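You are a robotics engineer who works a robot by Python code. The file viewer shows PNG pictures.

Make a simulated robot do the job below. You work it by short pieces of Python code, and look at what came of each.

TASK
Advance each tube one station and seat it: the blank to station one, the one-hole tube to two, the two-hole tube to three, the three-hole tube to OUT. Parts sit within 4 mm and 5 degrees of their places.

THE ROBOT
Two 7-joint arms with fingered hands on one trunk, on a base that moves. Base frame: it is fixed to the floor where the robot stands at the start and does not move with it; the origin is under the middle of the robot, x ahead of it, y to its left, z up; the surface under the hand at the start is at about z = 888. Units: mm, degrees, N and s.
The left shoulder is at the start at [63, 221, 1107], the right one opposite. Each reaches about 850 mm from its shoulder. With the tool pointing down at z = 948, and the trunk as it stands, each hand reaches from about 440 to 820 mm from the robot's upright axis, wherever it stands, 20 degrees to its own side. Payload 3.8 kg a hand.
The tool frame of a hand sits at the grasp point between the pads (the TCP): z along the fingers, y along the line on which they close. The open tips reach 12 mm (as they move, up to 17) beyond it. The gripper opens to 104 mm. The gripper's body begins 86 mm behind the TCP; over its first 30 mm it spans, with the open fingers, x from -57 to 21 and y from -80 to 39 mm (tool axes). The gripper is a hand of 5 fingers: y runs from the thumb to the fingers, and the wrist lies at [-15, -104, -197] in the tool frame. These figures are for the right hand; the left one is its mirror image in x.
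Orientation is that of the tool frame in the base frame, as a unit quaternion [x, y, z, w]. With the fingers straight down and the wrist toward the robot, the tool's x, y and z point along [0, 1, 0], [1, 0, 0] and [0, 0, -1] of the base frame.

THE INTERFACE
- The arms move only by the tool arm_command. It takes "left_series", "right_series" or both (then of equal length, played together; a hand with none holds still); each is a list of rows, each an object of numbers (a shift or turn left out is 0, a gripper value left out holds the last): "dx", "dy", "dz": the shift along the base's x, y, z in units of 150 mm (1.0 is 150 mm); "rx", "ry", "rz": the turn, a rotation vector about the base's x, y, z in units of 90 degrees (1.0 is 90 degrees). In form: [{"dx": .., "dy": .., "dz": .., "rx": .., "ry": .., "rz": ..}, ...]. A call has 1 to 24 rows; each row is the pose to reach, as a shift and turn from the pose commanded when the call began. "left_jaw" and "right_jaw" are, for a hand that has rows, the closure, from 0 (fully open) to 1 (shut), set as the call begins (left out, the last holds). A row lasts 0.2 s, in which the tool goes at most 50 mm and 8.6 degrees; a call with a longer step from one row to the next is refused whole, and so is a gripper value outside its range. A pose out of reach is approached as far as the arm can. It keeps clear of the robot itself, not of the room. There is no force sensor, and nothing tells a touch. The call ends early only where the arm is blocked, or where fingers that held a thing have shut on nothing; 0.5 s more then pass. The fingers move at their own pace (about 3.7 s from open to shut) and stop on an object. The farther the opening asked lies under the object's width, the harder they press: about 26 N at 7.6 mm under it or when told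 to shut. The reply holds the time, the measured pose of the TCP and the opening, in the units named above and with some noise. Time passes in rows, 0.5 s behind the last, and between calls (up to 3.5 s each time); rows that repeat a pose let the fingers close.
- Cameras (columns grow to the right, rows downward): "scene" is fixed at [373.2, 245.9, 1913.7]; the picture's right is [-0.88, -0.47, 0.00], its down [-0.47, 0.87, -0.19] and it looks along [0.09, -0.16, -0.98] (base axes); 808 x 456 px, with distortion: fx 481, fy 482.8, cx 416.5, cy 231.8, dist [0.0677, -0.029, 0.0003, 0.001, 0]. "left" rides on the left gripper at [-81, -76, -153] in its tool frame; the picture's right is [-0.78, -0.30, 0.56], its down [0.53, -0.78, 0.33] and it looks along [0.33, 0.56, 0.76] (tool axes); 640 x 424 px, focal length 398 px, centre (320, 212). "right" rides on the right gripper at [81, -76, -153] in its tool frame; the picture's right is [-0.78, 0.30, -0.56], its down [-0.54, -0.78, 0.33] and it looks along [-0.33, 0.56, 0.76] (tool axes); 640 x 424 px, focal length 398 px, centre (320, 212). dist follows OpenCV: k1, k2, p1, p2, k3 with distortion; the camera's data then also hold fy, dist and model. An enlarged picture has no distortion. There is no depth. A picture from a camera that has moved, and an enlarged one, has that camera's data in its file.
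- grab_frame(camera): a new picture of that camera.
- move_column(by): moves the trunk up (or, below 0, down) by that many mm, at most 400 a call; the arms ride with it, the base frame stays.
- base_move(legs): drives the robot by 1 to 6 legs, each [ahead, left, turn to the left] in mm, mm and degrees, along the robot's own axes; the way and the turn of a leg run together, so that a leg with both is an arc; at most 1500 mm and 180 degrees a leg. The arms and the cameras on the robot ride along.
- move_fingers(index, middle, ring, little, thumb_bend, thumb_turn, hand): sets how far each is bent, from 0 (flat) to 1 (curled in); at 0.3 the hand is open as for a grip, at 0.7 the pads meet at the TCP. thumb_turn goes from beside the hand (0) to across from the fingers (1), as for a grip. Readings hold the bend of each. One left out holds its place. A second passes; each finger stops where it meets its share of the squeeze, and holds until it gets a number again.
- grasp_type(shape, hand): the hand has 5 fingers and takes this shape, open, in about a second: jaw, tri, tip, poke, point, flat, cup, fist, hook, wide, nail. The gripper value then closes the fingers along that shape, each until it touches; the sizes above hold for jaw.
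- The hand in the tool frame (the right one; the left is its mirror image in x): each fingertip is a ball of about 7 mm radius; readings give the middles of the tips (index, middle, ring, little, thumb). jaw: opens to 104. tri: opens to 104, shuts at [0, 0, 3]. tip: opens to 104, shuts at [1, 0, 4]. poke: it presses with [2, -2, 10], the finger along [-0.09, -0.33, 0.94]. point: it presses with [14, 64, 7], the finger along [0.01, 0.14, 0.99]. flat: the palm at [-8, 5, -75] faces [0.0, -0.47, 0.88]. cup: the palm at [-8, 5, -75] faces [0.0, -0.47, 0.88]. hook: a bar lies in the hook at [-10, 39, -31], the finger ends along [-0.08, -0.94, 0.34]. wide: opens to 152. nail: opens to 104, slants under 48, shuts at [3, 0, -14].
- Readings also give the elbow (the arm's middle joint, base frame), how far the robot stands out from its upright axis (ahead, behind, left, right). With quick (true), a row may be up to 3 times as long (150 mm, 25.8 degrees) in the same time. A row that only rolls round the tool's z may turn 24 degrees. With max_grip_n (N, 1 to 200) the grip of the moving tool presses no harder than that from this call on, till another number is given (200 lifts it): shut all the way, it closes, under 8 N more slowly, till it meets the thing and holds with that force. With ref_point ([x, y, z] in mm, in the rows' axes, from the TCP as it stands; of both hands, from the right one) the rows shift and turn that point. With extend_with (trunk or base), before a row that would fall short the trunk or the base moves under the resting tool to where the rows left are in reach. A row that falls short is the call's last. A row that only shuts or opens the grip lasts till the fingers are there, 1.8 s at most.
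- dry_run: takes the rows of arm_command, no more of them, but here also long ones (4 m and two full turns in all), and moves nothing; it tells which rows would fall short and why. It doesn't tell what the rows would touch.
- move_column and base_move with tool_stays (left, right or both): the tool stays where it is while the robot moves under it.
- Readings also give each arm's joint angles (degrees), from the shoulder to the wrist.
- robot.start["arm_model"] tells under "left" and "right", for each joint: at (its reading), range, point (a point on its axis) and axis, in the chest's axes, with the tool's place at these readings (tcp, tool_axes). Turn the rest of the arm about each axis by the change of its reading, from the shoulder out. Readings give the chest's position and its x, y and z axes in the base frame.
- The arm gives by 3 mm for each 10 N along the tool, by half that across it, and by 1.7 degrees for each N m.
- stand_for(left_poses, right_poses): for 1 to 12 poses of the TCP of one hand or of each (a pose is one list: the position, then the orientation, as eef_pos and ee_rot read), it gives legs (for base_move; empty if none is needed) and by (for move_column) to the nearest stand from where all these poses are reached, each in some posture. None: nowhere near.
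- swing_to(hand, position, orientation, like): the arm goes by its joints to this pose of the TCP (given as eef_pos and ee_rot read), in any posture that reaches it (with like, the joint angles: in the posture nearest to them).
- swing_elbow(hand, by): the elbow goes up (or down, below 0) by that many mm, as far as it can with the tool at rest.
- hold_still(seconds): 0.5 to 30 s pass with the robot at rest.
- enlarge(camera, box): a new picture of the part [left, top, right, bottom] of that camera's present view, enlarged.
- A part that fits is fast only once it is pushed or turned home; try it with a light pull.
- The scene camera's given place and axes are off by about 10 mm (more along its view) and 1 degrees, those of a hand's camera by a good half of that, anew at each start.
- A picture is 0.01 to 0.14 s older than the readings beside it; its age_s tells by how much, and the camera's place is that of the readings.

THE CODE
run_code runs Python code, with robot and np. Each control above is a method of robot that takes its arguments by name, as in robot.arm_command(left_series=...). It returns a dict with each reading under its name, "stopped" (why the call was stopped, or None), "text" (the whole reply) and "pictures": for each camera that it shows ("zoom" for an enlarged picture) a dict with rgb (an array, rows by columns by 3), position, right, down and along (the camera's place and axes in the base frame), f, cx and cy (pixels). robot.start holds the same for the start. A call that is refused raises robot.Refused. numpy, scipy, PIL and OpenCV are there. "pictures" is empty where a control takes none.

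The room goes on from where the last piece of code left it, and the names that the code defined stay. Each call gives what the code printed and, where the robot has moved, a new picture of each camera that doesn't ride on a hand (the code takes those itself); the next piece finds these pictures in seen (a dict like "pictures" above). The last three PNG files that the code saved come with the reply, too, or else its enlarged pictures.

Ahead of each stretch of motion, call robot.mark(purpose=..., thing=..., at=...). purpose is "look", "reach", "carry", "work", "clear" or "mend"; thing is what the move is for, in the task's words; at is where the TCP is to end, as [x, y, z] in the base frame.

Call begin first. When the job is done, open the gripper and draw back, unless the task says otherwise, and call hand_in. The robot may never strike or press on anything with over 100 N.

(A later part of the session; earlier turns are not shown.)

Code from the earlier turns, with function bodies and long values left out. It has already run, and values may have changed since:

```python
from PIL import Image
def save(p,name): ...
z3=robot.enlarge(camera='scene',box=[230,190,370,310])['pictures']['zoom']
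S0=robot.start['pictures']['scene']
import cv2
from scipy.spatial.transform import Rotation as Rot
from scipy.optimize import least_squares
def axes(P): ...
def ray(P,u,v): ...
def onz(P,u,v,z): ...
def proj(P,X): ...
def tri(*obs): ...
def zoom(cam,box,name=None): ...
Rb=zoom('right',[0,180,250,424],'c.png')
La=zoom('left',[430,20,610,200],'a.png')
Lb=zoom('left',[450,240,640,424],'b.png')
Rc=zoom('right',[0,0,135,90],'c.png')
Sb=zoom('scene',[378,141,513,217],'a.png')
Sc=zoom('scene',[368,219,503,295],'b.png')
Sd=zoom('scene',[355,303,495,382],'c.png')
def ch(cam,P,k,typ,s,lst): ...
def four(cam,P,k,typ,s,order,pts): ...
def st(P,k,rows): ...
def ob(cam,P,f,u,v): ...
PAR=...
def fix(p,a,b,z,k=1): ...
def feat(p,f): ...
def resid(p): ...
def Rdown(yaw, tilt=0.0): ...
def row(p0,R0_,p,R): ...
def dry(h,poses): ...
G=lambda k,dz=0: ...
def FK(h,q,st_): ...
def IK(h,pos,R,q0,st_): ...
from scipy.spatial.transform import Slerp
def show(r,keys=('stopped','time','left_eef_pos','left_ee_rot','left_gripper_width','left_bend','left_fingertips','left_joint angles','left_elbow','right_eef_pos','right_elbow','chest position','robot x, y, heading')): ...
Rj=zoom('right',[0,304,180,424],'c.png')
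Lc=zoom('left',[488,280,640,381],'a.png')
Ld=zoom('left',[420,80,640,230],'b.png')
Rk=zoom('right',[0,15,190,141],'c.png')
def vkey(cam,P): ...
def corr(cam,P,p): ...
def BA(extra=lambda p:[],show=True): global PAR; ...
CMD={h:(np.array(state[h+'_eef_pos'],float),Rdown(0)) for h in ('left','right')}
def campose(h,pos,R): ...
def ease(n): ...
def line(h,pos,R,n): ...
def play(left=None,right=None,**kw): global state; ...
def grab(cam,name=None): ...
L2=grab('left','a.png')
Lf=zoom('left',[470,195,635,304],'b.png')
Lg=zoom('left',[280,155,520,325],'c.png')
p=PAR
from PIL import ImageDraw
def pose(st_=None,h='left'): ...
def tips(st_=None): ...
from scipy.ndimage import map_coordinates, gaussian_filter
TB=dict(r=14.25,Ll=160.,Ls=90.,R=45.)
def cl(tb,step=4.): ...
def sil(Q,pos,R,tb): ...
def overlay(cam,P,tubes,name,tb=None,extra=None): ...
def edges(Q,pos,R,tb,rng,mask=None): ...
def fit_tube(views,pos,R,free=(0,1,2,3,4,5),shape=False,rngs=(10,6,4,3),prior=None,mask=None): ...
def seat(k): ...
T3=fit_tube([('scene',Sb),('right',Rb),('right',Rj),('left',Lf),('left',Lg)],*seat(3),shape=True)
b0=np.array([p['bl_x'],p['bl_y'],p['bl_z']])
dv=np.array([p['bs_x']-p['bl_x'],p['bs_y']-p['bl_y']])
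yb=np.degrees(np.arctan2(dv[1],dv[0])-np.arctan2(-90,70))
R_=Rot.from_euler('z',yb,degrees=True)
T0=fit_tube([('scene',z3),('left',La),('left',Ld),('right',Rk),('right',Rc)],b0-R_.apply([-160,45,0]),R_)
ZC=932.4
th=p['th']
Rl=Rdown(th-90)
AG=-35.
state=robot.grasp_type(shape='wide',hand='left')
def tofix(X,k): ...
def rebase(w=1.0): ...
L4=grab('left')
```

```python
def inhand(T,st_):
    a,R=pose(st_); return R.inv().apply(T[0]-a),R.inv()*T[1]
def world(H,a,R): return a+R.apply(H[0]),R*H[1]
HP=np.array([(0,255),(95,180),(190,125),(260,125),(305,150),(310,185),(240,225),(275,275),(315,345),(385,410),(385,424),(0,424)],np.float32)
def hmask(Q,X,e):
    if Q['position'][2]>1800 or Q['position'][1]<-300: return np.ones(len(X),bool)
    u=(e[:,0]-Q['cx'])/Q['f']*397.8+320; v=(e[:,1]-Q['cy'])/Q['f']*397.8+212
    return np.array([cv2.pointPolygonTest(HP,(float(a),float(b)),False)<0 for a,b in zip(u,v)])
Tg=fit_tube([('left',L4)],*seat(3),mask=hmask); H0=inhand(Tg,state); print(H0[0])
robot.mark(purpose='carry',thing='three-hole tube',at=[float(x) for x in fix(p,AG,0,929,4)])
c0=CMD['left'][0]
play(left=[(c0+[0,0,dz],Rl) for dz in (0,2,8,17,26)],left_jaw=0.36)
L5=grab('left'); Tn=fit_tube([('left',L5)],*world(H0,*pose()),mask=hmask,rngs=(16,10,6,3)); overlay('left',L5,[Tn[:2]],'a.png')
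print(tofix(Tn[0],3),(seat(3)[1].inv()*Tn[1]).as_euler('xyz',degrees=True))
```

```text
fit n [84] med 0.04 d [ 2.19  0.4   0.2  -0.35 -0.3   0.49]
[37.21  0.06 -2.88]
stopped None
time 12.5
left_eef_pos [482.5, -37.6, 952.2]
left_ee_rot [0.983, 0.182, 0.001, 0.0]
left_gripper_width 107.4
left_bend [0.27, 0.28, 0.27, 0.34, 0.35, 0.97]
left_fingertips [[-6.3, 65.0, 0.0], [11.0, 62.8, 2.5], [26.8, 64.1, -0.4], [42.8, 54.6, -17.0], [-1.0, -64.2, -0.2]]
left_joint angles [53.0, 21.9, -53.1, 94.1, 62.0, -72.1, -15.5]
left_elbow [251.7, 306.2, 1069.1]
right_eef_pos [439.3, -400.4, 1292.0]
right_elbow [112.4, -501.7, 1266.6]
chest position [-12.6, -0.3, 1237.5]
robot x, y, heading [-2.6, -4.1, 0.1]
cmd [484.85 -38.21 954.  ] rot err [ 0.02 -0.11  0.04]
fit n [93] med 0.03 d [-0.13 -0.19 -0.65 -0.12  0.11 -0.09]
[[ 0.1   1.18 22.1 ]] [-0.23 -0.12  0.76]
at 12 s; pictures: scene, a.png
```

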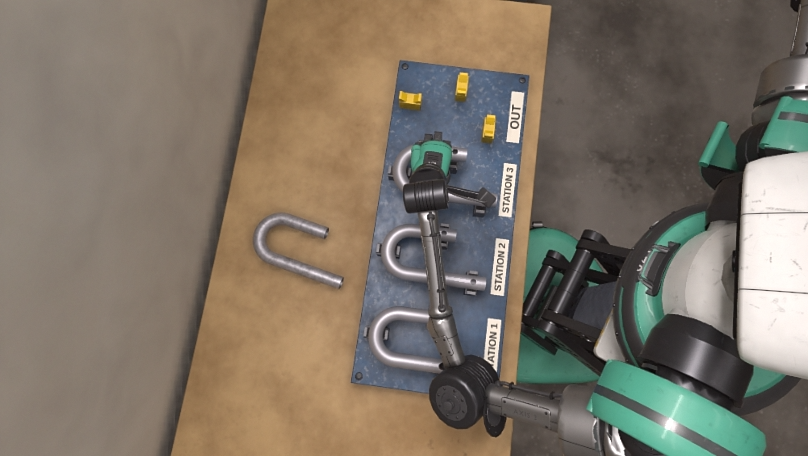

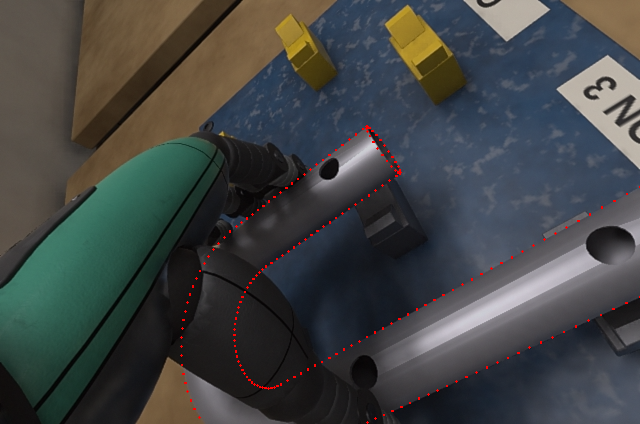

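```python
def bez(ctrl,n,R=None):
    p0,R0_=CMD['left']; R=R if R is not None else R0_; C=np.array([p0]+[np.array(c,float) for c in ctrl]); m=len(C)-1
    from math import comb
    t=np.linspace(0,1,400); B_=sum(comb(m,i)*((1-t)**(m-i)*t**i)[:,None]*C[i] for i in range(m+1))
    s=np.r_[0,np.cumsum(np.linalg.norm(np.diff(B_,axis=0),axis=1))]; s/=s[-1]; sl=Slerp([0,1],Rot.concatenate([R0_,R]))
    return [(np.array([np.interp(e,s,B_[:,j]) for j in range(3)]),sl(min(e,1.))) for e in ease(n)]
play(left=bez([fix(p,AG,-15,985,3),fix(p,AG,5,990,4),fix(p,AG,0,947,4)],9))
def check(k,H,name='a.png'):
    Lx=grab('left'); Tn=fit_tube([('left',Lx)],*world(H,*pose()),mask=hmask,rngs=(16,10,6,3))
    ex=proj(corr('left',Lx,PAR),np.array([feat(PAR,('c',k,t,s,e,al)) for t in 'ALS' for s in (1,-1) for e in 'oi' for al in (1,-1)]))
    overlay('left',Lx,[Tn[:2]],name,extra=ex)
    print('hand cam:',tofix(Tn[0],k),(seat(k)[1].inv()*Tn[1]).as_euler('xyz',degrees=True)); return Tn
Tn=check(4,H0)
Sx=zoom('scene',[385,50,535,150]); Rx=zoom('right',[0,70,240,260])
Tx=fit_tube([('scene',Sx),('right',Rx)],*Tn[:2]); print(tofix(Tx[0],4),(seat(4)[1].inv()*Tx[1]).as_euler('xyz',degrees=True))
overlay('scene',Sx,[Tx[:2]],'b.png'); overlay('right',Rx,[Tx[:2]],'c.png')
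```

```text
stopped stopped in row 7 (left hand): the held thing left the tool; the commanded pose is now the measured one
time 14.0
left_eef_pos [529.8, -158.3, 972.4]
left_ee_rot [0.984, 0.181, 0.0, -0.003]
left_gripper_width 95.9
left_bend [0.33, 0.33, 0.33, 0.34, 0.34, 0.98]
left_fingertips [[-5.8, 54.5, 4.3], [10.8, 55.1, 4.4], [27.0, 55.8, 0.5], [43.2, 53.1, -16.6], [1.0, -55.2, 2.4]]
left_joint angles [66.5, -1.2, -59.1, 64.1, 61.5, -67.4, -17.0]
left_elbow [293.3, 192.5, 1117.1]
right_eef_pos [439.1, -400.5, 1291.5]
right_elbow [112.4, -501.7, 1266.6]
chest position [-12.1, -1.3, 1237.6]
robot x, y, heading [-2.6, -4.1, 0.1]
cmd [ 545.54 -196.84  947.  ] rot err [ 0.34  0.06 -0.09]
fit n [52] med 0.47 d [ 3.56 -0.9  -7.15  5.04 13.94 -4.84]
hand cam: [[ 4.87 40.65 35.77]] [ 4.81 13.95 -3.52]
fit n [56, 29] med 0.89 d [-2.16 -0.51  2.37 -3.63  0.76  0.67]
[[ 3.29 40.04 38.55]] [ 1.35 14.67 -2.79]
at 14 s; pictures: scene, a.png, b.png, c.png
```

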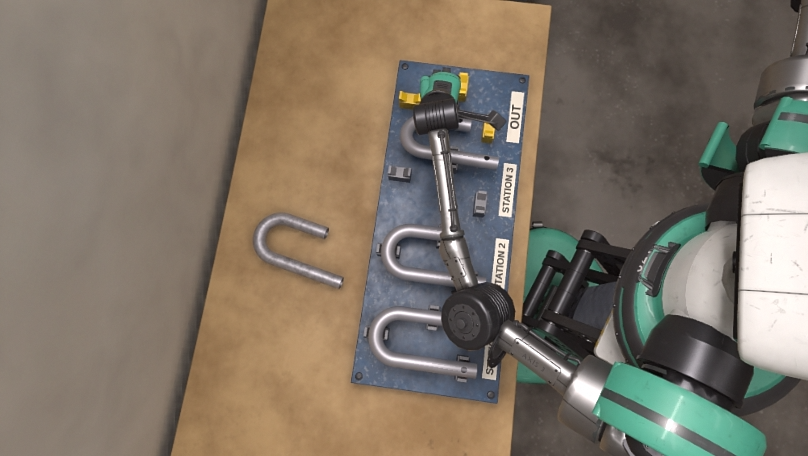

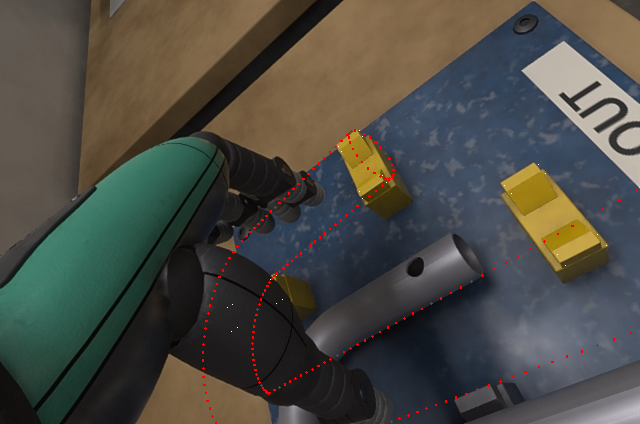

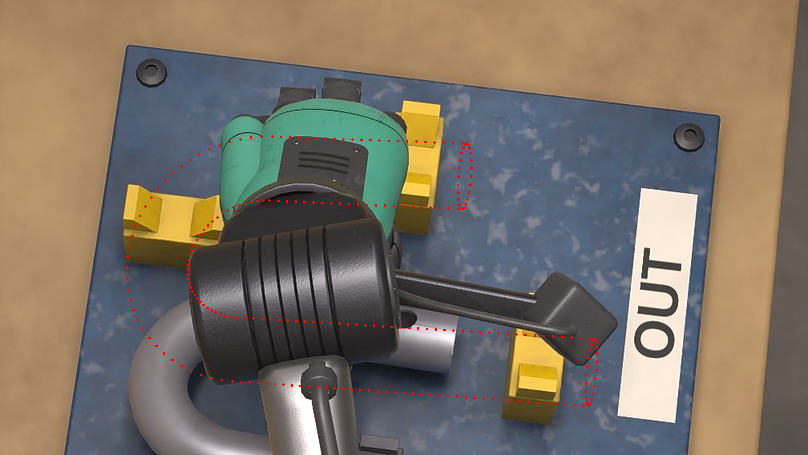

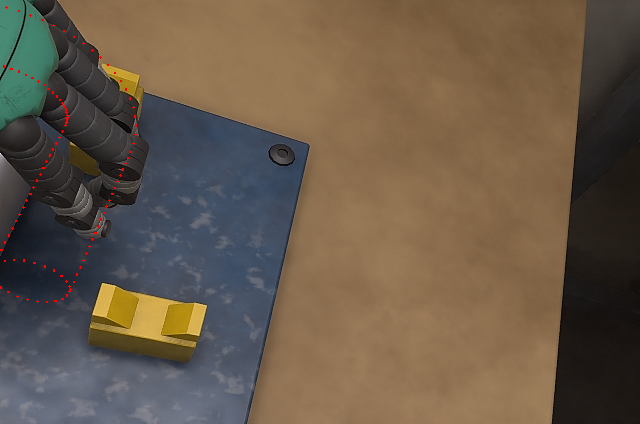

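```python
CMD['left']=(pose()[0],Rl)
print(state['text'])
Sg=zoom('scene',[380,105,520,185],'a.png'); L6=grab('left','b.png'); R3=grab('right','c.png')
```

```text
time: 14.0
left_eef_pos: [529.8, -158.3, 972.4]
left_ee_rot: [0.984, 0.181, 0.0, -0.003]
left_gripper_width: 95.9
left_shape: wide
left_bend: [0.33, 0.33, 0.33, 0.34, 0.34, 0.98]
left_fingertips: [[-5.8, 54.5, 4.3], [10.8, 55.1, 4.4], [27.0, 55.8, 0.5], [43.2, 53.1, -16.6], [1.0, -55.2, 2.4]]
left_joint angles: [66.5, -1.2, -59.1, 64.1, 61.5, -67.4, -17.0]
left_elbow: [293.3, 192.5, 1117.1]
right_eef_pos: [439.1, -400.5, 1291.5]
right_ee_rot: [0.707, 0.707, -0.002, -0.001]
right_gripper_width: 103.6
right_shape: jaw
right_bend: [0.3, 0.3, 0.3, 0.3, 0.3, 0.97]
right_fingertips: [[6.2, 57.6, 2.2], [-10.4, 59.3, 3.8], [-28.6, 58.4, 0.1], [-42.7, 56.4, -18.8], [0.5, -59.2, 2.0]]
right_joint angles: [105.0, 77.9, -58.5, 100.2, -93.9, 97.6, -159.4]
right_elbow: [112.4, -501.7, 1266.6]
left joints allow a turn about the tool's z of: [30.0, -100.0]
trunk travel left (down, up): [-308.0, 148.0]
robot x, y, heading: [-2.6, -4.1, 0.1]
stands out: [598.0, 316.0, 307.0, 568.0]
chest position: [-12.1, -1.3, 1237.6]
chest axes: [[0.9982, 0.0001, -0.0596], [-0.0001, 1.0, 0.0007], [0.0596, -0.0007, 0.9982]]
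stopped in row 7 (left hand): the held thing left the tool; the commanded pose is now the measured one
at 14 s; pictures: a.png, b.png, c.png
```

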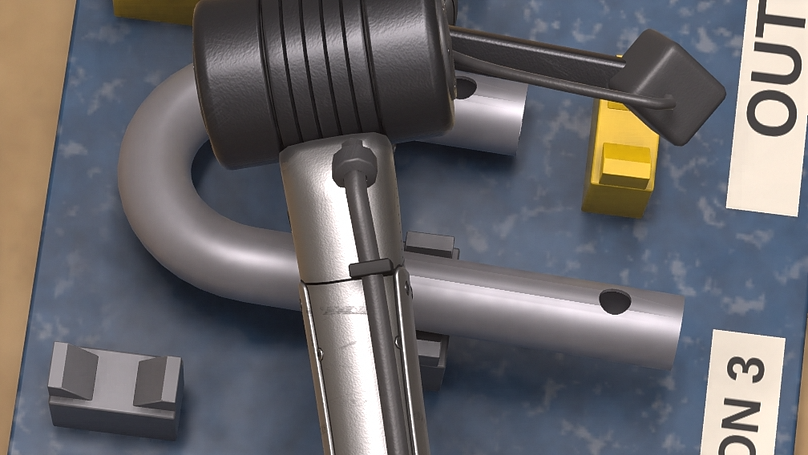

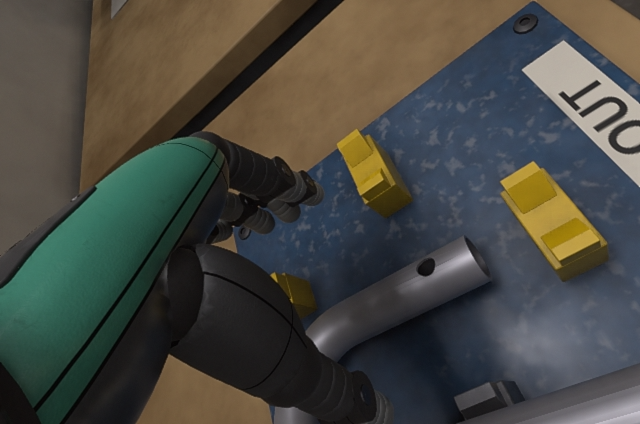

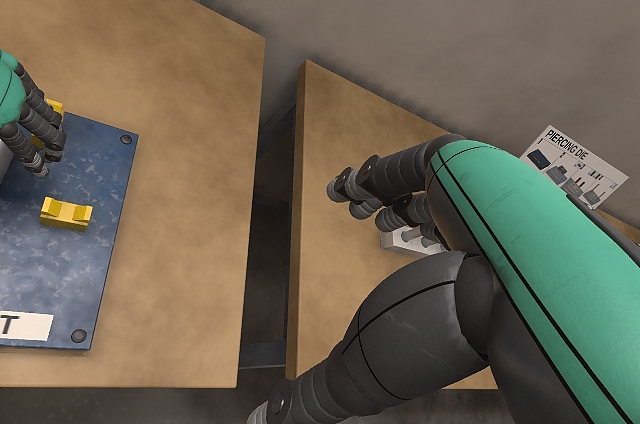

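```python
def pnp(obs,pos,R):
    def un(x): return pos+x[:3],R*Rot.from_rotvec(np.radians(x[3:]))
    def f(x):
        a,Rr_=un(x); return np.concatenate([proj(corr(c,P,PAR),a+Rr_.apply(X))[0]-uv for c,P,X,uv in obs]+[x*.02])
    s=least_squares(f,np.zeros(6)); print(s.fun[:-6]); return un(s.x)
g=pnp([('scene',Sg,[-135,45,13.5],(614,301)),('scene',Sg,[-65,-45,13.5],(461,86)),('left',L6,[-65,-45,13.5],(427,267)),('left',L6,[-90,-45,0],(477,258)),('scene',Sg,[-90,-45,0],(520,120)),('scene',Sg,[-160,45,0],(676,332)),('scene',Sg,[45,0,0],(156,172))],
      fix(p,-20,-88,917,3),seat(3)[1]*Rot.from_euler('x',19,degrees=True))
Tf=fit_tube([('scene',Sg),('left',L6)],*g,mask=hmask)
print(tofix(Tf[0],3),(seat(3)[1].inv()*Tf[1]).as_euler('xyz',degrees=True))
print(tofix(Tf[0]+Tf[1].apply([[-160,45,0],[-35,45,0],[0,45,0],[45,0,0],[0,-45,0],[-35,-45,0],[-90,-45,0]]),3))
overlay('scene',Sg,[Tf[:2]],'a.png'); overlay('left',L6,[Tf[:2]],'b.png')
_=zoom('left',[150,230,440,424],'c.png')
```

```text
[-1.16  0.78 -3.48  0.99  1.38  2.8   3.53 -0.4   1.06 -3.09  2.   -0.77 -0.29 -1.57]
fit n [132, 72] med 0.44 d [-0.3  -3.5   3.21  1.33 -3.39 -0.24]
[[ -2.53 -92.   -18.77]] [16.47  2.22 -2.85]
[[-159.57  -40.98    0.17]
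 [ -34.82  -47.18   -4.67]
 [   0.11  -48.92   -6.02]
 [  42.38  -94.23  -20.51]
 [  -5.16 -135.07  -31.52]
 [ -40.09 -133.34  -30.16]
 [ -94.99 -130.61  -28.03]]
at 14 s; pictures: a.png, b.png, c.png
```

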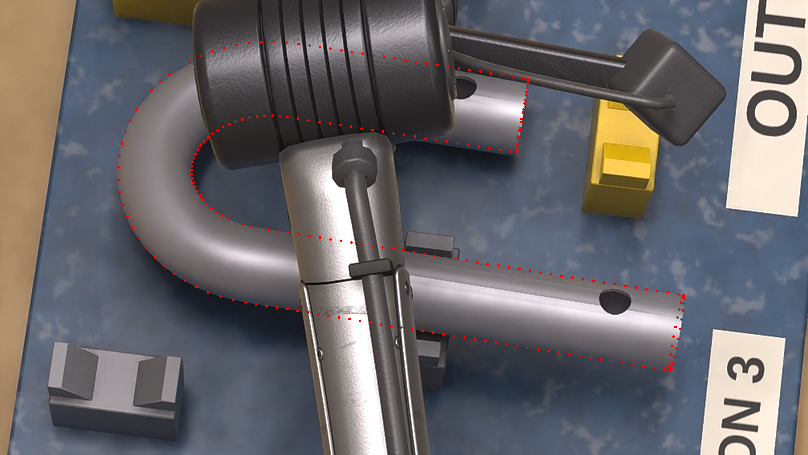

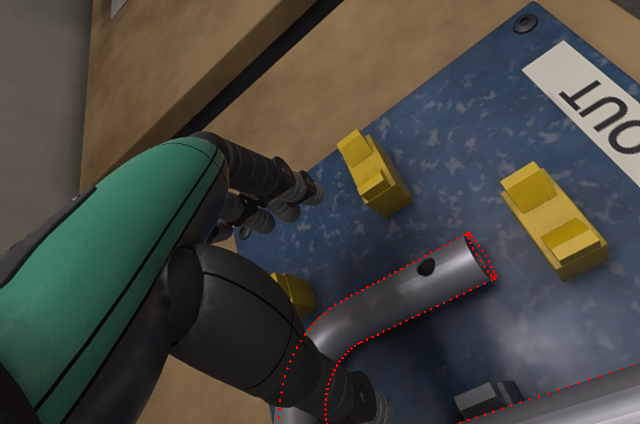

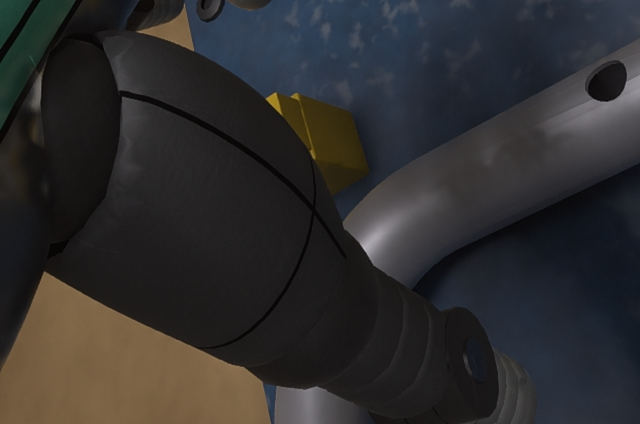

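```python
RG=Rdown(-90)   # tool orientation in the tube's frame
def gpose(T,ag=-35.,up=0.,dz=-1.):
    return T[0]+T[1].apply([ag,45,dz+up]),T[1]*RG
gp,gR=gpose(Tf,up=42)
robot.mark(purpose='mend',thing='three-hole tube',at=[float(x) for x in gpose(Tf)[0]])
r=dry('left',[(gp,gR),gpose(Tf)])
state=robot.grasp_type(shape='tri',hand='left'); show(state,('stopped','left_eef_pos','left_ee_rot','left_gripper_width','left_bend','left_fingertips'))
CMD['left']=pose()
play(left=bez([(CMD['left'][0]+gp)/2+[0,0,22],gp],7,gR),left_jaw=0.48)
L7=grab('left','a.png'); Sh=zoom('scene',[380,105,520,185],'b.png'); Rn=zoom('right',[0,90,160,230],'c.png')
```

```text
every row is in reach
left fingertips at the last pose, as now bent (base frame): [[511.0, -133.0, 908.0], [527.0, -128.0, 908.0], [543.0, -125.0, 911.0], [560.0, -124.0, 928.0], [485.0, -30.0, 941.0]]
stopped None
left_eef_pos [529.8, -158.0, 972.4]
left_ee_rot [0.984, 0.179, 0.001, 0.0]
left_gripper_width 103.0
left_bend [0.31, 0.3, 0.92, 0.92, 0.29, 0.97]
left_fingertips [[-8.3, 57.1, 3.3], [9.5, 58.5, 4.4], [25.2, -6.9, -51.4], [35.9, -9.0, -55.3], [0.1, -59.3, 2.2]]
stopped None
time 17.1
left_eef_pos [506.4, -93.5, 966.7]
left_ee_rot [0.977, 0.153, -0.043, -0.139]
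left_gripper_width 54.4
left_bend [0.49, 0.49, 0.95, 0.96, 0.49, 1.0]
left_fingertips [[-9.5, 33.8, 3.8], [9.5, 33.9, 4.2], [24.8, -7.4, -55.2], [35.7, -8.4, -61.6], [-0.1, -34.6, 2.6]]
left_joint angles [70.0, 0.8, -61.4, 63.5, 64.4, -83.6, -18.2]
left_elbow [301.9, 201.5, 1130.4]
right_eef_pos [439.8, -400.6, 1291.9]
right_elbow [112.4, -501.7, 1266.6]
chest position [-12.9, -0.5, 1236.9]
robot x, y, heading [-2.6, -4.1, 0.1]
cmd [506.93 -92.79 967.02] rot err [0.05 0.19 0.05]
at 17 s; pictures: scene, a.png, b.png, c.png
```

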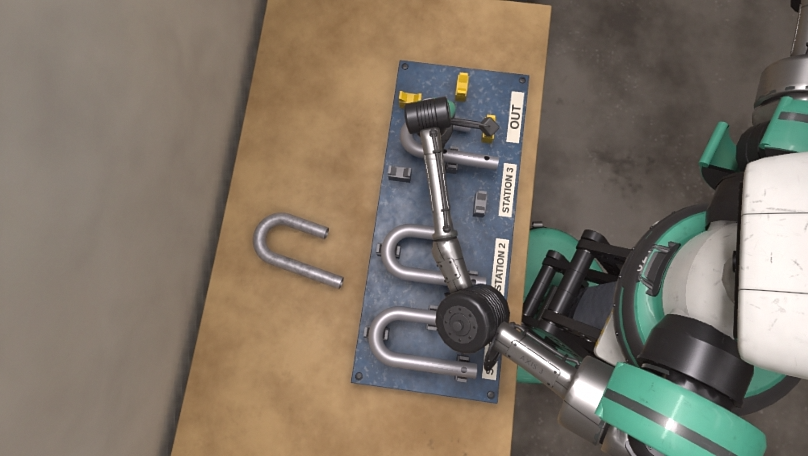

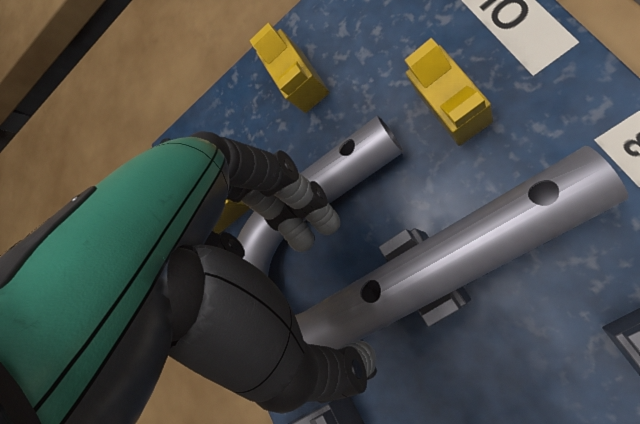

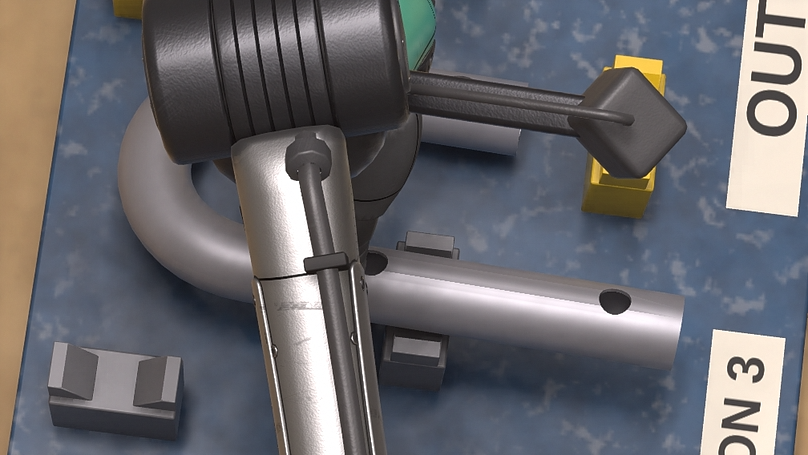

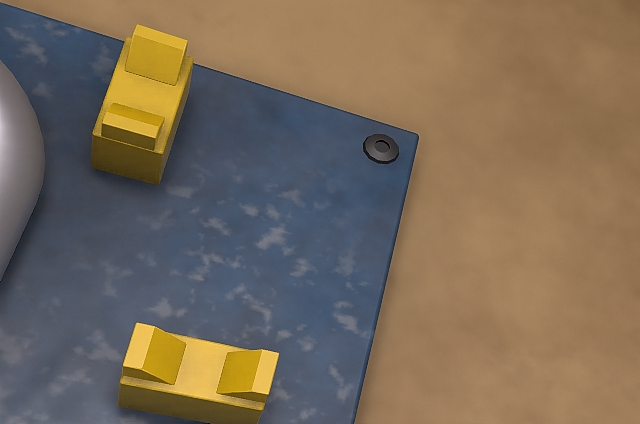

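```python
HP=np.array([(0,255),(95,180),(190,125),(290,145),(345,205),(345,240),(310,262),(265,250),(310,335),(385,340),(380,395),(290,424),(0,424)],np.float32)
def rel(T,k): return tofix(T[0],k)[0],(seat(k)[1].inv()*T[1]).as_euler('xyz',degrees=True)
Tf1=fit_tube([('scene',Sh),('left',L7),('right',Rn)],*Tf[:2],mask=hmask,rngs=(16,10,6,3)); print(rel(Tf1,3))
Tf2=fit_tube([('left',L7)],*Tf1[:2],mask=hmask); print(rel(Tf2,3))
for T in (Tf1,Tf2): print(tofix(T[0]+T[1].apply([[-160,45,0],[-65,45,0],[-35,45,0],[0,-45,0],[-90,-45,0]]),3))
def cheeks(cam,P,ks): return proj(corr(cam,P,PAR),np.array([feat(PAR,('c',k,t,s,e,al)) for k in ks for t in 'ALS' for s in (1,-1) for e in 'oi' for al in (1,-1)]))
overlay('scene',Sh,[Tf1[:2]],'a.png'); overlay('left',L7,[Tf1[:2],Tf2[:2]],'b.png',extra=cheeks('left',L7,(3,4)))
_=zoom('left',[220,130,400,260],'c.png')
```

```text
fit n [128, 116, 9] med 0.36 d [-0.14  2.64  2.4   1.83  0.07 -0.21]
(array([ -2.45, -90.14, -15.72]), array([18.29,  2.35, -3.02]))
fit n [116] med 0.15 d [-0.15  0.79  1.79  0.16 -1.82  0.75]
(array([ -2.51, -89.95, -13.77]), array([18.45,  0.39, -2.89]))
[[-159.26  -39.07    4.95]
 [ -64.48  -44.08    1.06]
 [ -34.54  -45.66   -0.17]
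 [  -5.28 -132.78  -29.83]
 [ -95.08 -128.04  -26.14]]
[[-160.05  -39.25    1.56]
 [ -65.18  -44.04    0.92]
 [ -35.22  -45.56    0.71]
 [  -4.76 -132.57  -28.01]
 [ -94.64 -128.04  -27.4 ]]
at 17 s; pictures: a.png, b.png, c.png
```

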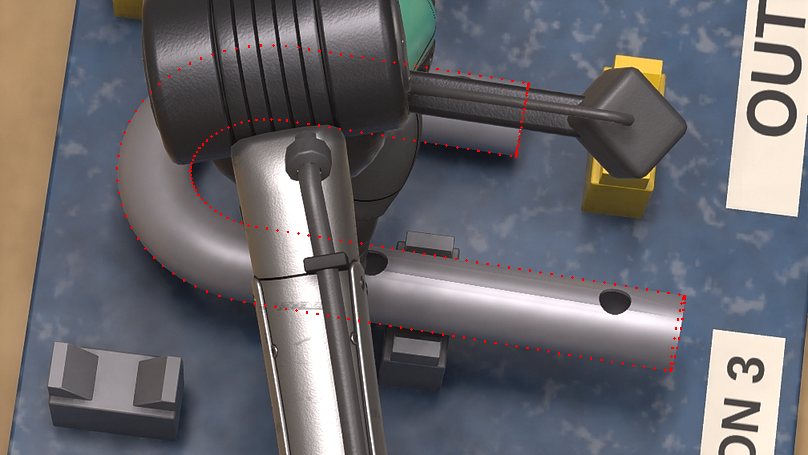

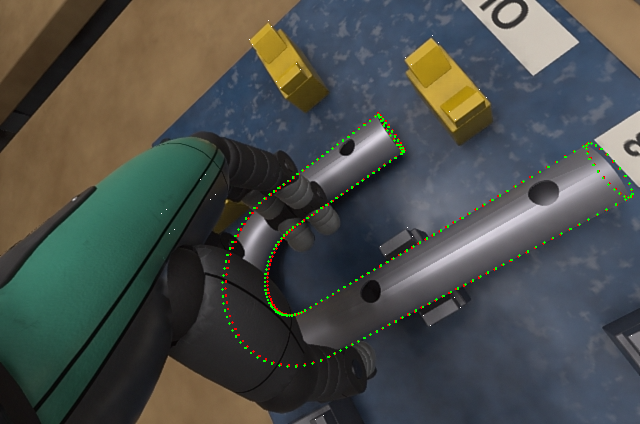

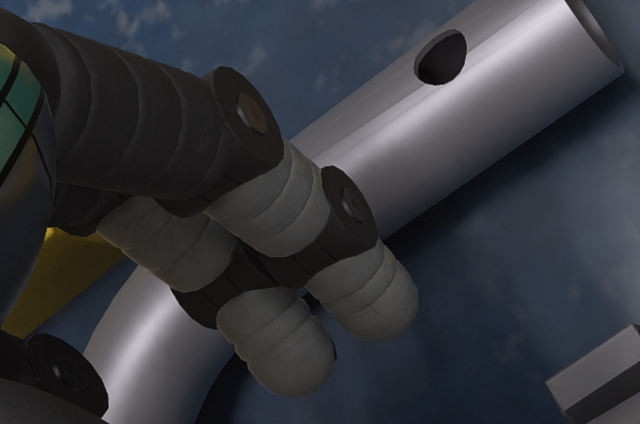

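```python
Tf=(seat(3)[0]+seat(3)[1].apply([-2.5,-90.3,-14.8]),seat(3)[1]*Rot.from_euler('xyz',[19,.5,-3],degrees=True))
gp,gR=gpose(Tf,ag=-31,dz=-3)
play(left=line('left',gp,gR,4)); print(tofix(tips(),3))
if state['stopped'] is None and np.abs(np.array(state['left_eef_pos'])-CMD['left'][0]).max()<3:
    play(left=[CMD['left']]*2,left_jaw=1.0); print(tofix(tips(),3))
    L8=grab('left'); Tg=fit_tube([('left',L8)],*Tf,mask=hmask,rngs=(16,10,6,3)); H0=inhand(Tg,state); print(rel(Tg,3),H0[0]); overlay('left',L8,[Tg[:2]],'a.png')
    if 18<state['left_gripper_width']<32:
        play(left=line('left',gp+[0,0,16],gR,4))
        Tn=check(3,H0,'b.png'); _=zoom('left',[240,160,460,340],'c.png')
```

```text
stopped None
time 18.3
left_eef_pos [504.0, -79.5, 929.3]
left_ee_rot [0.974, 0.155, -0.03, -0.165]
left_gripper_width 54.4
left_bend [0.49, 0.49, 0.95, 0.96, 0.49, 1.0]
left_fingertips [[-9.5, 33.8, 3.8], [9.5, 33.9, 4.2], [24.8, -7.4, -55.2], [35.7, -8.4, -61.6], [-0.1, -34.6, 2.6]]
left_joint angles [67.2, 2.4, -64.0, 64.9, 61.4, -82.1, -18.1]
left_elbow [296.5, 205.8, 1117.0]
right_eef_pos [439.8, -400.5, 1291.9]
right_elbow [112.4, -501.7, 1266.6]
chest position [-12.8, -0.5, 1236.9]
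robot x, y, heading [-2.6, -4.1, 0.1]
cmd [504.67 -79.04 929.68] rot err [0.31 0.01 0.21]
[[-42.95 -75.55 -17.79]
 [-23.98 -76.43 -18.34]
 [ -7.25 -57.87  51.26]
 [  3.63 -59.58  57.55]
 [-30.27 -11.93   5.88]]
stopped None
time 21.5
left_eef_pos [503.5, -77.5, 929.5]
left_ee_rot [0.973, 0.156, -0.03, -0.166]
left_gripper_width 19.4
left_bend [0.62, 0.62, 1.0, 1.0, 0.62, 1.0]
left_fingertips [[-9.9, 16.8, 4.4], [8.5, 18.3, 2.9], [24.5, -5.0, -64.9], [37.3, -5.6, -70.0], [-1.4, -15.5, 2.1]]
left_joint angles [67.1, 2.5, -64.0, 65.2, 61.4, -82.3, -17.9]
left_elbow [296.5, 205.8, 1117.0]
right_eef_pos [440.1, -400.6, 1291.8]
right_elbow [112.4, -501.7, 1266.6]
chest position [-12.6, -0.6, 1236.9]
robot x, y, heading [-2.6, -4.1, 0.1]
cmd [504.67 -79.04 929.68] rot err [0.44 0.02 0.34]
[[-42.24 -57.26 -12.57]
 [-23.94 -60.03 -11.78]
 [ -7.51 -61.37  59.81]
 [  5.25 -63.09  64.73]
 [-32.29 -28.     0.28]]
fit n [107] med 0.13 d [ 0.75 -1.82 -0.12 -0.25  2.26 -0.71]
(array([ -1.85, -92.02, -15.51]), array([18.75,  2.87, -2.94])) [32.08 48.66 -4.01]
stopped None
time 22.8
left_eef_pos [502.8, -78.0, 947.5]
left_ee_rot [0.973, 0.154, -0.031, -0.166]
left_gripper_width 19.4
left_bend [0.62, 0.61, 1.0, 1.0, 0.62, 1.0]
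left_fingertips [[-9.8, 17.8, 4.3], [8.1, 18.9, 4.1], [24.5, -5.0, -64.9], [37.3, -5.6, -70.0], [0.5, -15.6, 2.1]]
left_joint angles [68.4, 2.4, -63.2, 65.8, 62.0, -84.2, -17.3]
left_elbow [296.3, 206.0, 1123.2]
right_eef_pos [440.2, -400.6, 1291.8]
right_elbow [112.4, -501.7, 1266.6]
chest position [-12.5, -0.6, 1236.9]
robot x, y, heading [-2.6, -4.1, 0.1]
cmd [504.67 -79.04 945.68] rot err [0.42 0.16 0.13]
fit n [102] med 0.03 d [-0.26  0.25 -4.23  1.72  1.52 -1.05]
hand cam: [[ -3.27 -90.72  -1.52]] [20.46  4.8  -3.62]
at 23 s; pictures: scene, a.png, b.png, c.png
```

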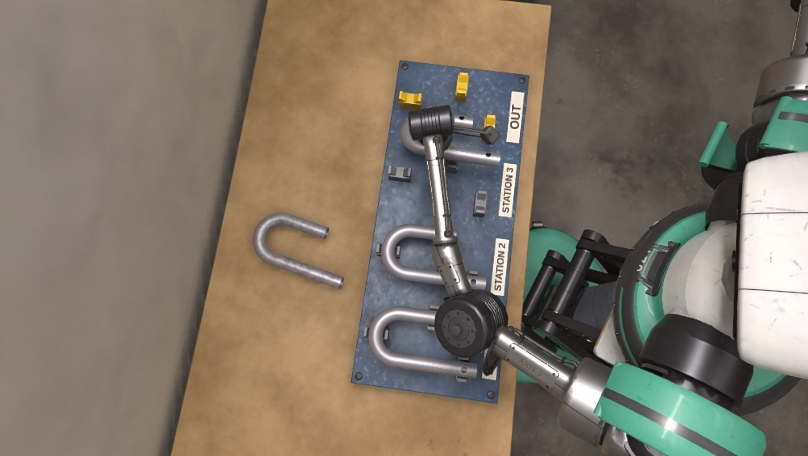

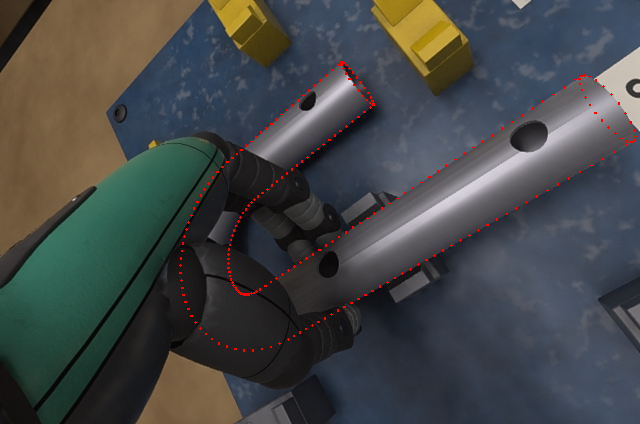

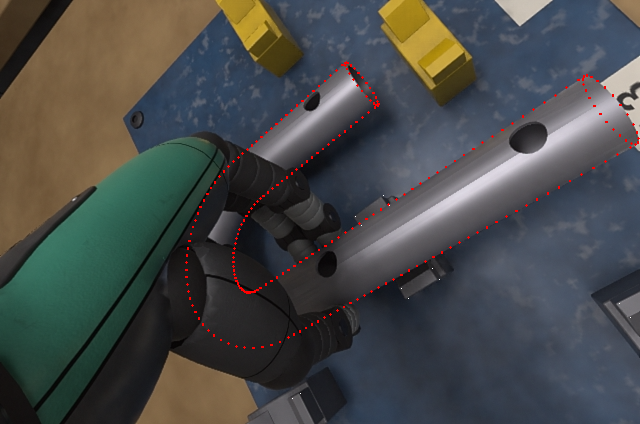

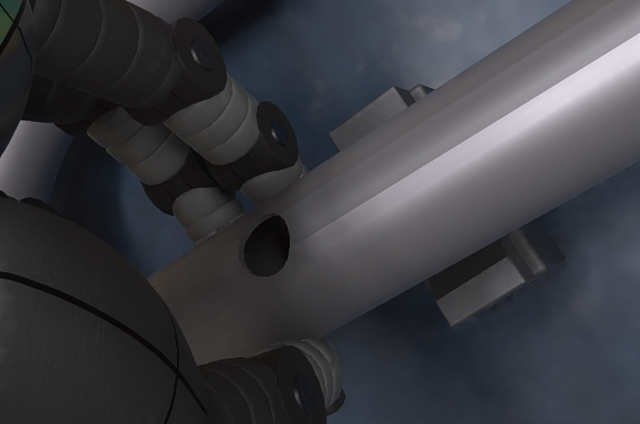

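```python
print(tofix([[p[h+'_'+c] for c in 'xyz'] for h in ('h1','h2','h3')],3))
HOLES={3:[(-135,45),(-65,-45),(-45,45)],2:[(-135,45),(-65,-45)],1:[(-135,45)],0:[]}
def holepts(pos,R,nh,rh=6.):
    f=np.linspace(0,2*np.pi,20,endpoint=False)
    return np.vstack([np.zeros((0,3))]+[pos+R.apply(np.stack([a+rh*np.cos(f),b+rh*np.sin(f),np.sqrt(196-(rh*np.sin(f))**2)],1)) for a,b in HOLES[nh]])
def search(Q,uv,n,rng):
    H,W=Q['rgb'].shape[:2]; s=np.arange(-rng,rng+.01,.25); pts=uv[:,None]+n[:,None]*s[None,:,None]
    gr=2*np.sqrt(sum(np.gradient(map_coordinates(c,[pts[...,1]-.5,pts[...,0]-.5],order=3,prefilter=False,mode='nearest'),axis=1)**2 for c in Q['sm']))
    i=gr.argmax(1); e=pts[np.arange(len(uv)),i]
    return e,(gr.max(1)>.018)&(i>0)&(i<len(s)-1)&(e[:,0]>3)&(e[:,0]<W-3)&(e[:,1]>3)&(e[:,1]<H-3)
def allpts(Q,pos,R,nh): return np.vstack([sil(Q,pos,R,TB)[0],holepts(pos,R,nh)])
def fit2(views,pos,R,nh,rngs=(12,8,5,3,2),free=(0,1,2,3,4,5)):
    Qs=[corr(c,P,PAR) for c,P in views]; free=list(free); x=np.zeros(len(free))
    def un(x):
        v=np.zeros(6); v[free]=x; return pos+R.apply(v[:3]),R*Rot.from_rotvec(np.radians(v[3:]))
    for rg in rngs:
        E=[]
        for Q in Qs:
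            _,n,ok=edges(Q,*un(x),TB,rg,hmask); X=allpts(Q,*un(x),nh); uv=proj(Q,X)
            if nh:
                h=uv[len(n):].reshape(-1,20,2); t=(np.roll(h,-1,1)-np.roll(h,1,1)).reshape(-1,2); t/=np.linalg.norm(t,axis=1)[:,None]
                n=np.vstack([n,np.stack([t[:,1],-t[:,0]],1)]); ok=np.r_[ok,np.ones(len(t),bool)]
            e,o2=search(Q,uv,n,rg); E.append((e,n,ok&o2&hmask(Q,X,e)))
        def f(x):
            a=un(x); return np.concatenate([((proj(Q,allpts(Q,*a,nh))-e)*n).sum(1)[ok] for Q,(e,n,ok) in zip(Qs,E)]+[x*.05])
        s=least_squares(f,x,loss='cauchy',f_scale=max(.7,rg/5)); x=s.x
    print('fit n',[int(e[2].sum()) for e in E],'med',np.median(abs(s.fun)).round(2),'d',x); return un(x)
def ov2(cam,P,T,nh,name,ks=()):
    ex=proj(corr(cam,P,PAR),holepts(*T,nh)) if nh else np.zeros((0,2))
    if ks: ex=np.vstack([ex,cheeks(cam,P,ks)])
    overlay(cam,P,[T],name,extra=ex)
for nm,P,T in (('L2',L2,seat(3)),('L4',L4,seat(3)),('L7',L7,Tf),('L8',L8,Tf)):
    print(nm,rel(fit2([('left',P)],*T,3),3))
L9=grab('left'); Si=zoom('scene',[380,100,520,180])
Ta=fit2([('left',L9)],*Tn[:2],3); print(rel(Ta,3))
Tb=fit2([('left',L9),('scene',Si)],*Ta,3); print(rel(Tb,3))
ov2('left',L9,Ta,3,'a.png',(3,4)); ov2('scene',Si,Tb,3,'b.png')
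```

```text
[[ -44.92   45.22   13.74]
 [ -64.89  -44.62   13.77]
 [-134.73   45.14   13.73]]
fit n [212] med 0.24 d [ 0.08 -0.16 -0.03 -0.84 -0.6   0.2 ]
L2 (array([ 0.08, -0.16, -0.03]), array([-0.84, -0.6 ,  0.2 ]))
fit n [100] med 0.28 d [ 2.1   0.49  0.61 -0.5  -0.74  0.6 ]
L4 (array([2.1 , 0.49, 0.61]), array([-0.51, -0.74,  0.61]))
fit n [176] med 0.26 d [ 1.15 -1.03 -2.26 -1.05  1.74 -0.72]
L7 (array([ -1.39, -90.59, -17.28]), array([17.94,  2.38, -3.13]))
fit n [154] med 0.26 d [ 0.86 -1.78  0.03 -0.09  2.39 -0.83]
L8 (array([ -1.73, -92.03, -15.36]), array([18.91,  3.03, -3.  ]))
fit n [146] med 0.26 d [ 0.1   0.09  0.21  0.18  0.   -0.03]
(array([ -3.15, -90.71,  -1.3 ]), array([20.64,  4.81, -3.65]))
fit n [109, 153] med 0.28 d [-1.21 -0.55 -0.83 -0.43 -0.18  0.08]
(array([ -4.45, -90.85,  -2.16]), array([20.21,  4.61, -3.64]))
at 23 s; pictures: a.png, b.png
```

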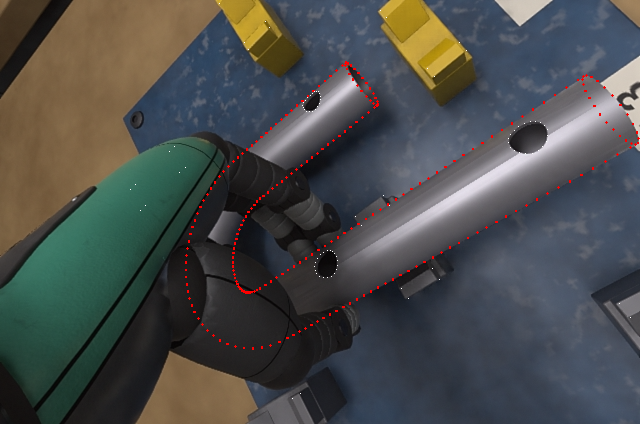

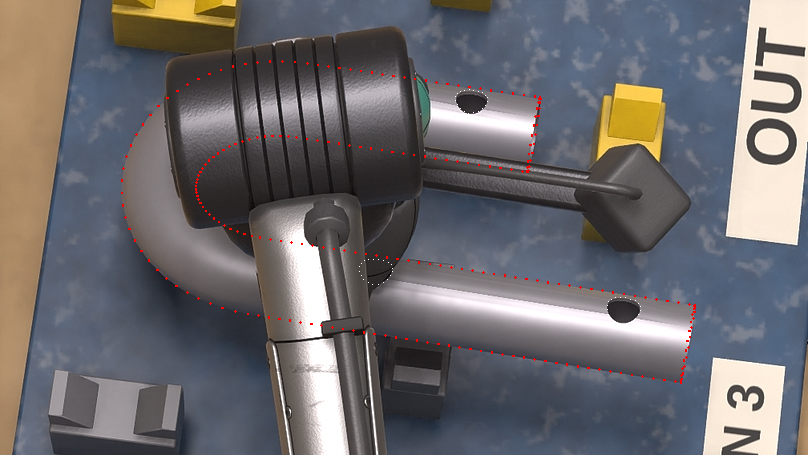

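```python
H1=inhand(Tb,state); Hc=inhand(Ta,state)
def tcp_for(H,k,d=(0,0,0),eul=(0,0,0)):
    a,R=seat(k); a=a+R.apply(d); R=R*Rot.from_euler('xyz',eul,degrees=True); Rt=R*H[1].inv(); return a-Rt.apply(H[0]),Rt
def hdiff(Ha,Hb): return Ha[1].inv().apply(Hb[0]+Hb[1].apply([-32,45,0])-Ha[0]-Ha[1].apply([-32,45,0])),(Ha[1].inv()*Hb[1]).as_euler('xyz',degrees=True)
def sbox(T,m=14):
    uv=proj(corr('scene',S0,PAR),T[0]+T[1].apply(cl(TB)[0])); lo=uv.min(0)-m; hi=uv.max(0)+m
    return [int(lo[0]),int(max(lo[1],0)),int(hi[0]),int(min(hi[1],456))]
def check(k,H,nh,ks=None):
    Lx=grab('left'); Ta=fit2([('left',Lx)],*world(H,*pose()),nh,rngs=(18,12,8,5,3,2)); Sx=zoom('scene',sbox(Ta))
    Tb=fit2([('left',Lx),('scene',Sx)],*Ta,nh,rngs=(8,5,3,2))
    print('hand cam',rel(Ta,k)); print('both    ',rel(Tb,k)); print('in-hand change',hdiff(H,inhand(Ta,state)))
    ov2('left',Lx,Ta,nh,'a.png',ks or (k,)); ov2('scene',Sx,Tb,nh,'b.png',(k,)); return Ta,Tb
robot.mark(purpose='carry',thing='three-hole tube',at=[float(x) for x in tcp_for(H1,4)[0]])
a,R=tcp_for(H1,3,(0,-98,28))
play(left=line('left',a,R,6))
Ta,Tb=check(4,Hc,3)
```

```text
stopped None
time 24.9
left_eef_pos [504.8, -84.8, 959.6]
left_ee_rot [0.98, 0.199, 0.03, 0.0]
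left_gripper_width 18.9
left_bend [0.62, 0.61, 1.0, 1.0, 0.62, 1.0]
left_fingertips [[-9.4, 18.2, 3.9], [9.0, 18.7, 3.6], [26.0, -3.8, -66.6], [37.3, -4.8, -71.3], [0.5, -15.6, 2.1]]
left_joint angles [59.1, 15.3, -59.1, 87.2, 57.8, -68.1, -10.6]
left_elbow [273.4, 272.0, 1082.1]
right_eef_pos [440.2, -400.5, 1291.8]
right_elbow [112.4, -501.7, 1266.6]
chest position [-12.4, -0.5, 1236.4]
robot x, y, heading [-2.6, -4.1, 0.1]
cmd [505.41 -84.22 958.53] rot err [ 0.09  0.25 -0.09]
fit n [150] med 0.28 d [ 1.18  0.39 -1.32  0.3   0.32  0.68]
fit n [88, 200] med 0.45 d [-1.6   3.18  2.97  0.97  0.4  -0.06]
hand cam (array([ 1.54, 72.39, 28.31]), array([0.91, 0.7 , 0.51]))
both     (array([-0.05, 75.5 , 31.36]), array([1.88, 1.1 , 0.46]))
in-hand change (array([ 0.65,  0.01, -0.91]), array([0.3 , 0.32, 0.68]))
at 25 s; pictures: scene, a.png, b.png
```

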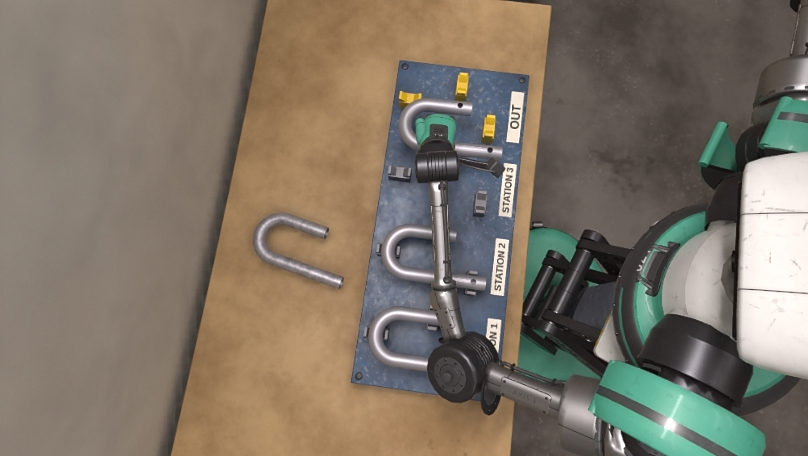

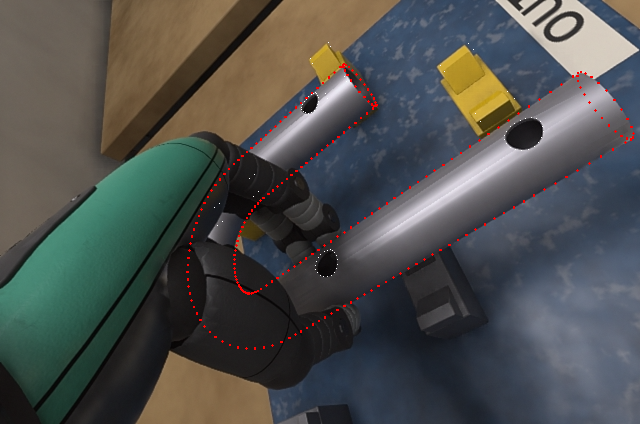

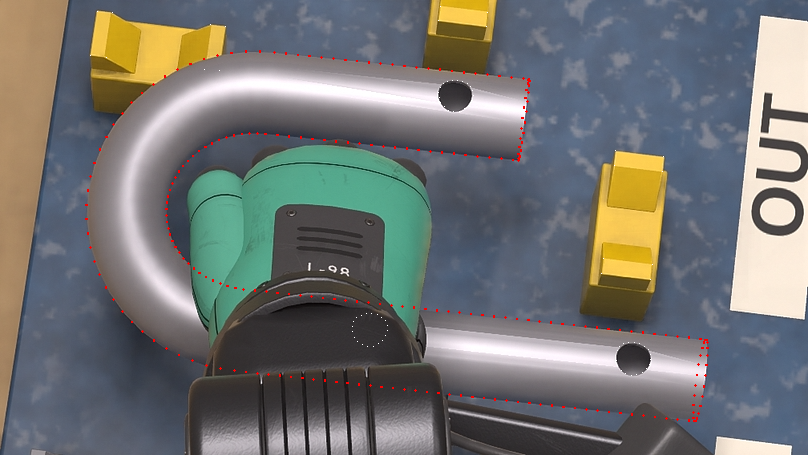

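```python
def avgT(Ta,Tb,w=.6): return Ta[0]*(1-w)+Tb[0]*w,Slerp([0,1],Rot.concatenate([Ta[1],Tb[1]]))(w)
def Hcmd(T):
    a,R=CMD['left']; return R.inv().apply(T[0]-a),R.inv()*T[1]
Hc=inhand(Ta,state); H1=Hcmd(avgT(Ta,Tb))
a,R=tcp_for(H1,4,(0,0,9))
path=bez([tcp_for(H1,4,(0,20,34))[0],tcp_for(H1,4,(0,-2,36))[0],a],7,R)
print([tofix(world(H1,*x)[0],4)[0] for x in path])
play(left=path)
Ta,Tb=check(4,Hc,3)
Rx=zoom('right',[0,70,200,300]); Tc=fit2([('right',Rx),('scene',zoom('scene',sbox(Tb)))],*Tb,3); print(rel(Tc,4)); ov2('right',Rx,Tc,3,'c.png',(4,))
```

```text
[array([ 0.53, 66.92, 30.58]), array([ 0.44, 54.41, 31.3 ]), array([ 0.33, 38.3 , 31.97]), array([ 0.21, 20.95, 31.49]), array([ 0.11,  5.88, 26.68]), array([ 0.04,  0.15, 16.17]), array([0., 0., 9.])]
stopped None
time 26.8
left_eef_pos [531.8, -152.4, 938.0]
left_ee_rot [0.979, 0.199, 0.041, 0.008]
left_gripper_width 18.9
left_bend [0.61, 0.61, 1.0, 1.0, 0.62, 1.0]
left_fingertips [[-9.4, 18.2, 3.9], [9.0, 18.7, 3.6], [26.0, -3.8, -66.6], [37.3, -4.8, -71.3], [0.5, -15.6, 2.1]]
left_joint angles [61.7, 1.8, -61.5, 69.0, 54.6, -61.4, -14.0]
left_elbow [283.1, 204.0, 1093.1]
right_eef_pos [440.2, -400.6, 1291.8]
right_elbow [112.4, -501.7, 1266.6]
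chest position [-12.5, -0.6, 1236.2]
robot x, y, heading [-2.6, -4.1, 0.1]
cmd [ 531.77 -153.49  935.67] rot err [0.5  0.24 0.37]
fit n [140] med 0.25 d [-0.83 -0.75 -0.1   0.46 -0.9   0.54]
fit n [89, 142] med 0.4 d [-1.5   1.93  1.17  1.02  1.5  -0.79]
hand cam (array([ 1.74, -1.12,  8.18]), array([ 0.24, -1.29,  1.04]))
both     (array([0.17, 0.78, 9.33]), array([1.27, 0.22, 0.27]))
in-hand change (array([-1.25, -1.05, -0.24]), array([ 0.46, -0.9 ,  0.53]))
fit n [111, 177] med 0.26 d [-0.18  1.18  1.36 -0.88 -0.82  0.41]
(array([-0.  ,  1.92, 10.71]), array([ 0.39, -0.61,  0.67]))
at 27 s; pictures: scene, a.png, b.png, c.png
```

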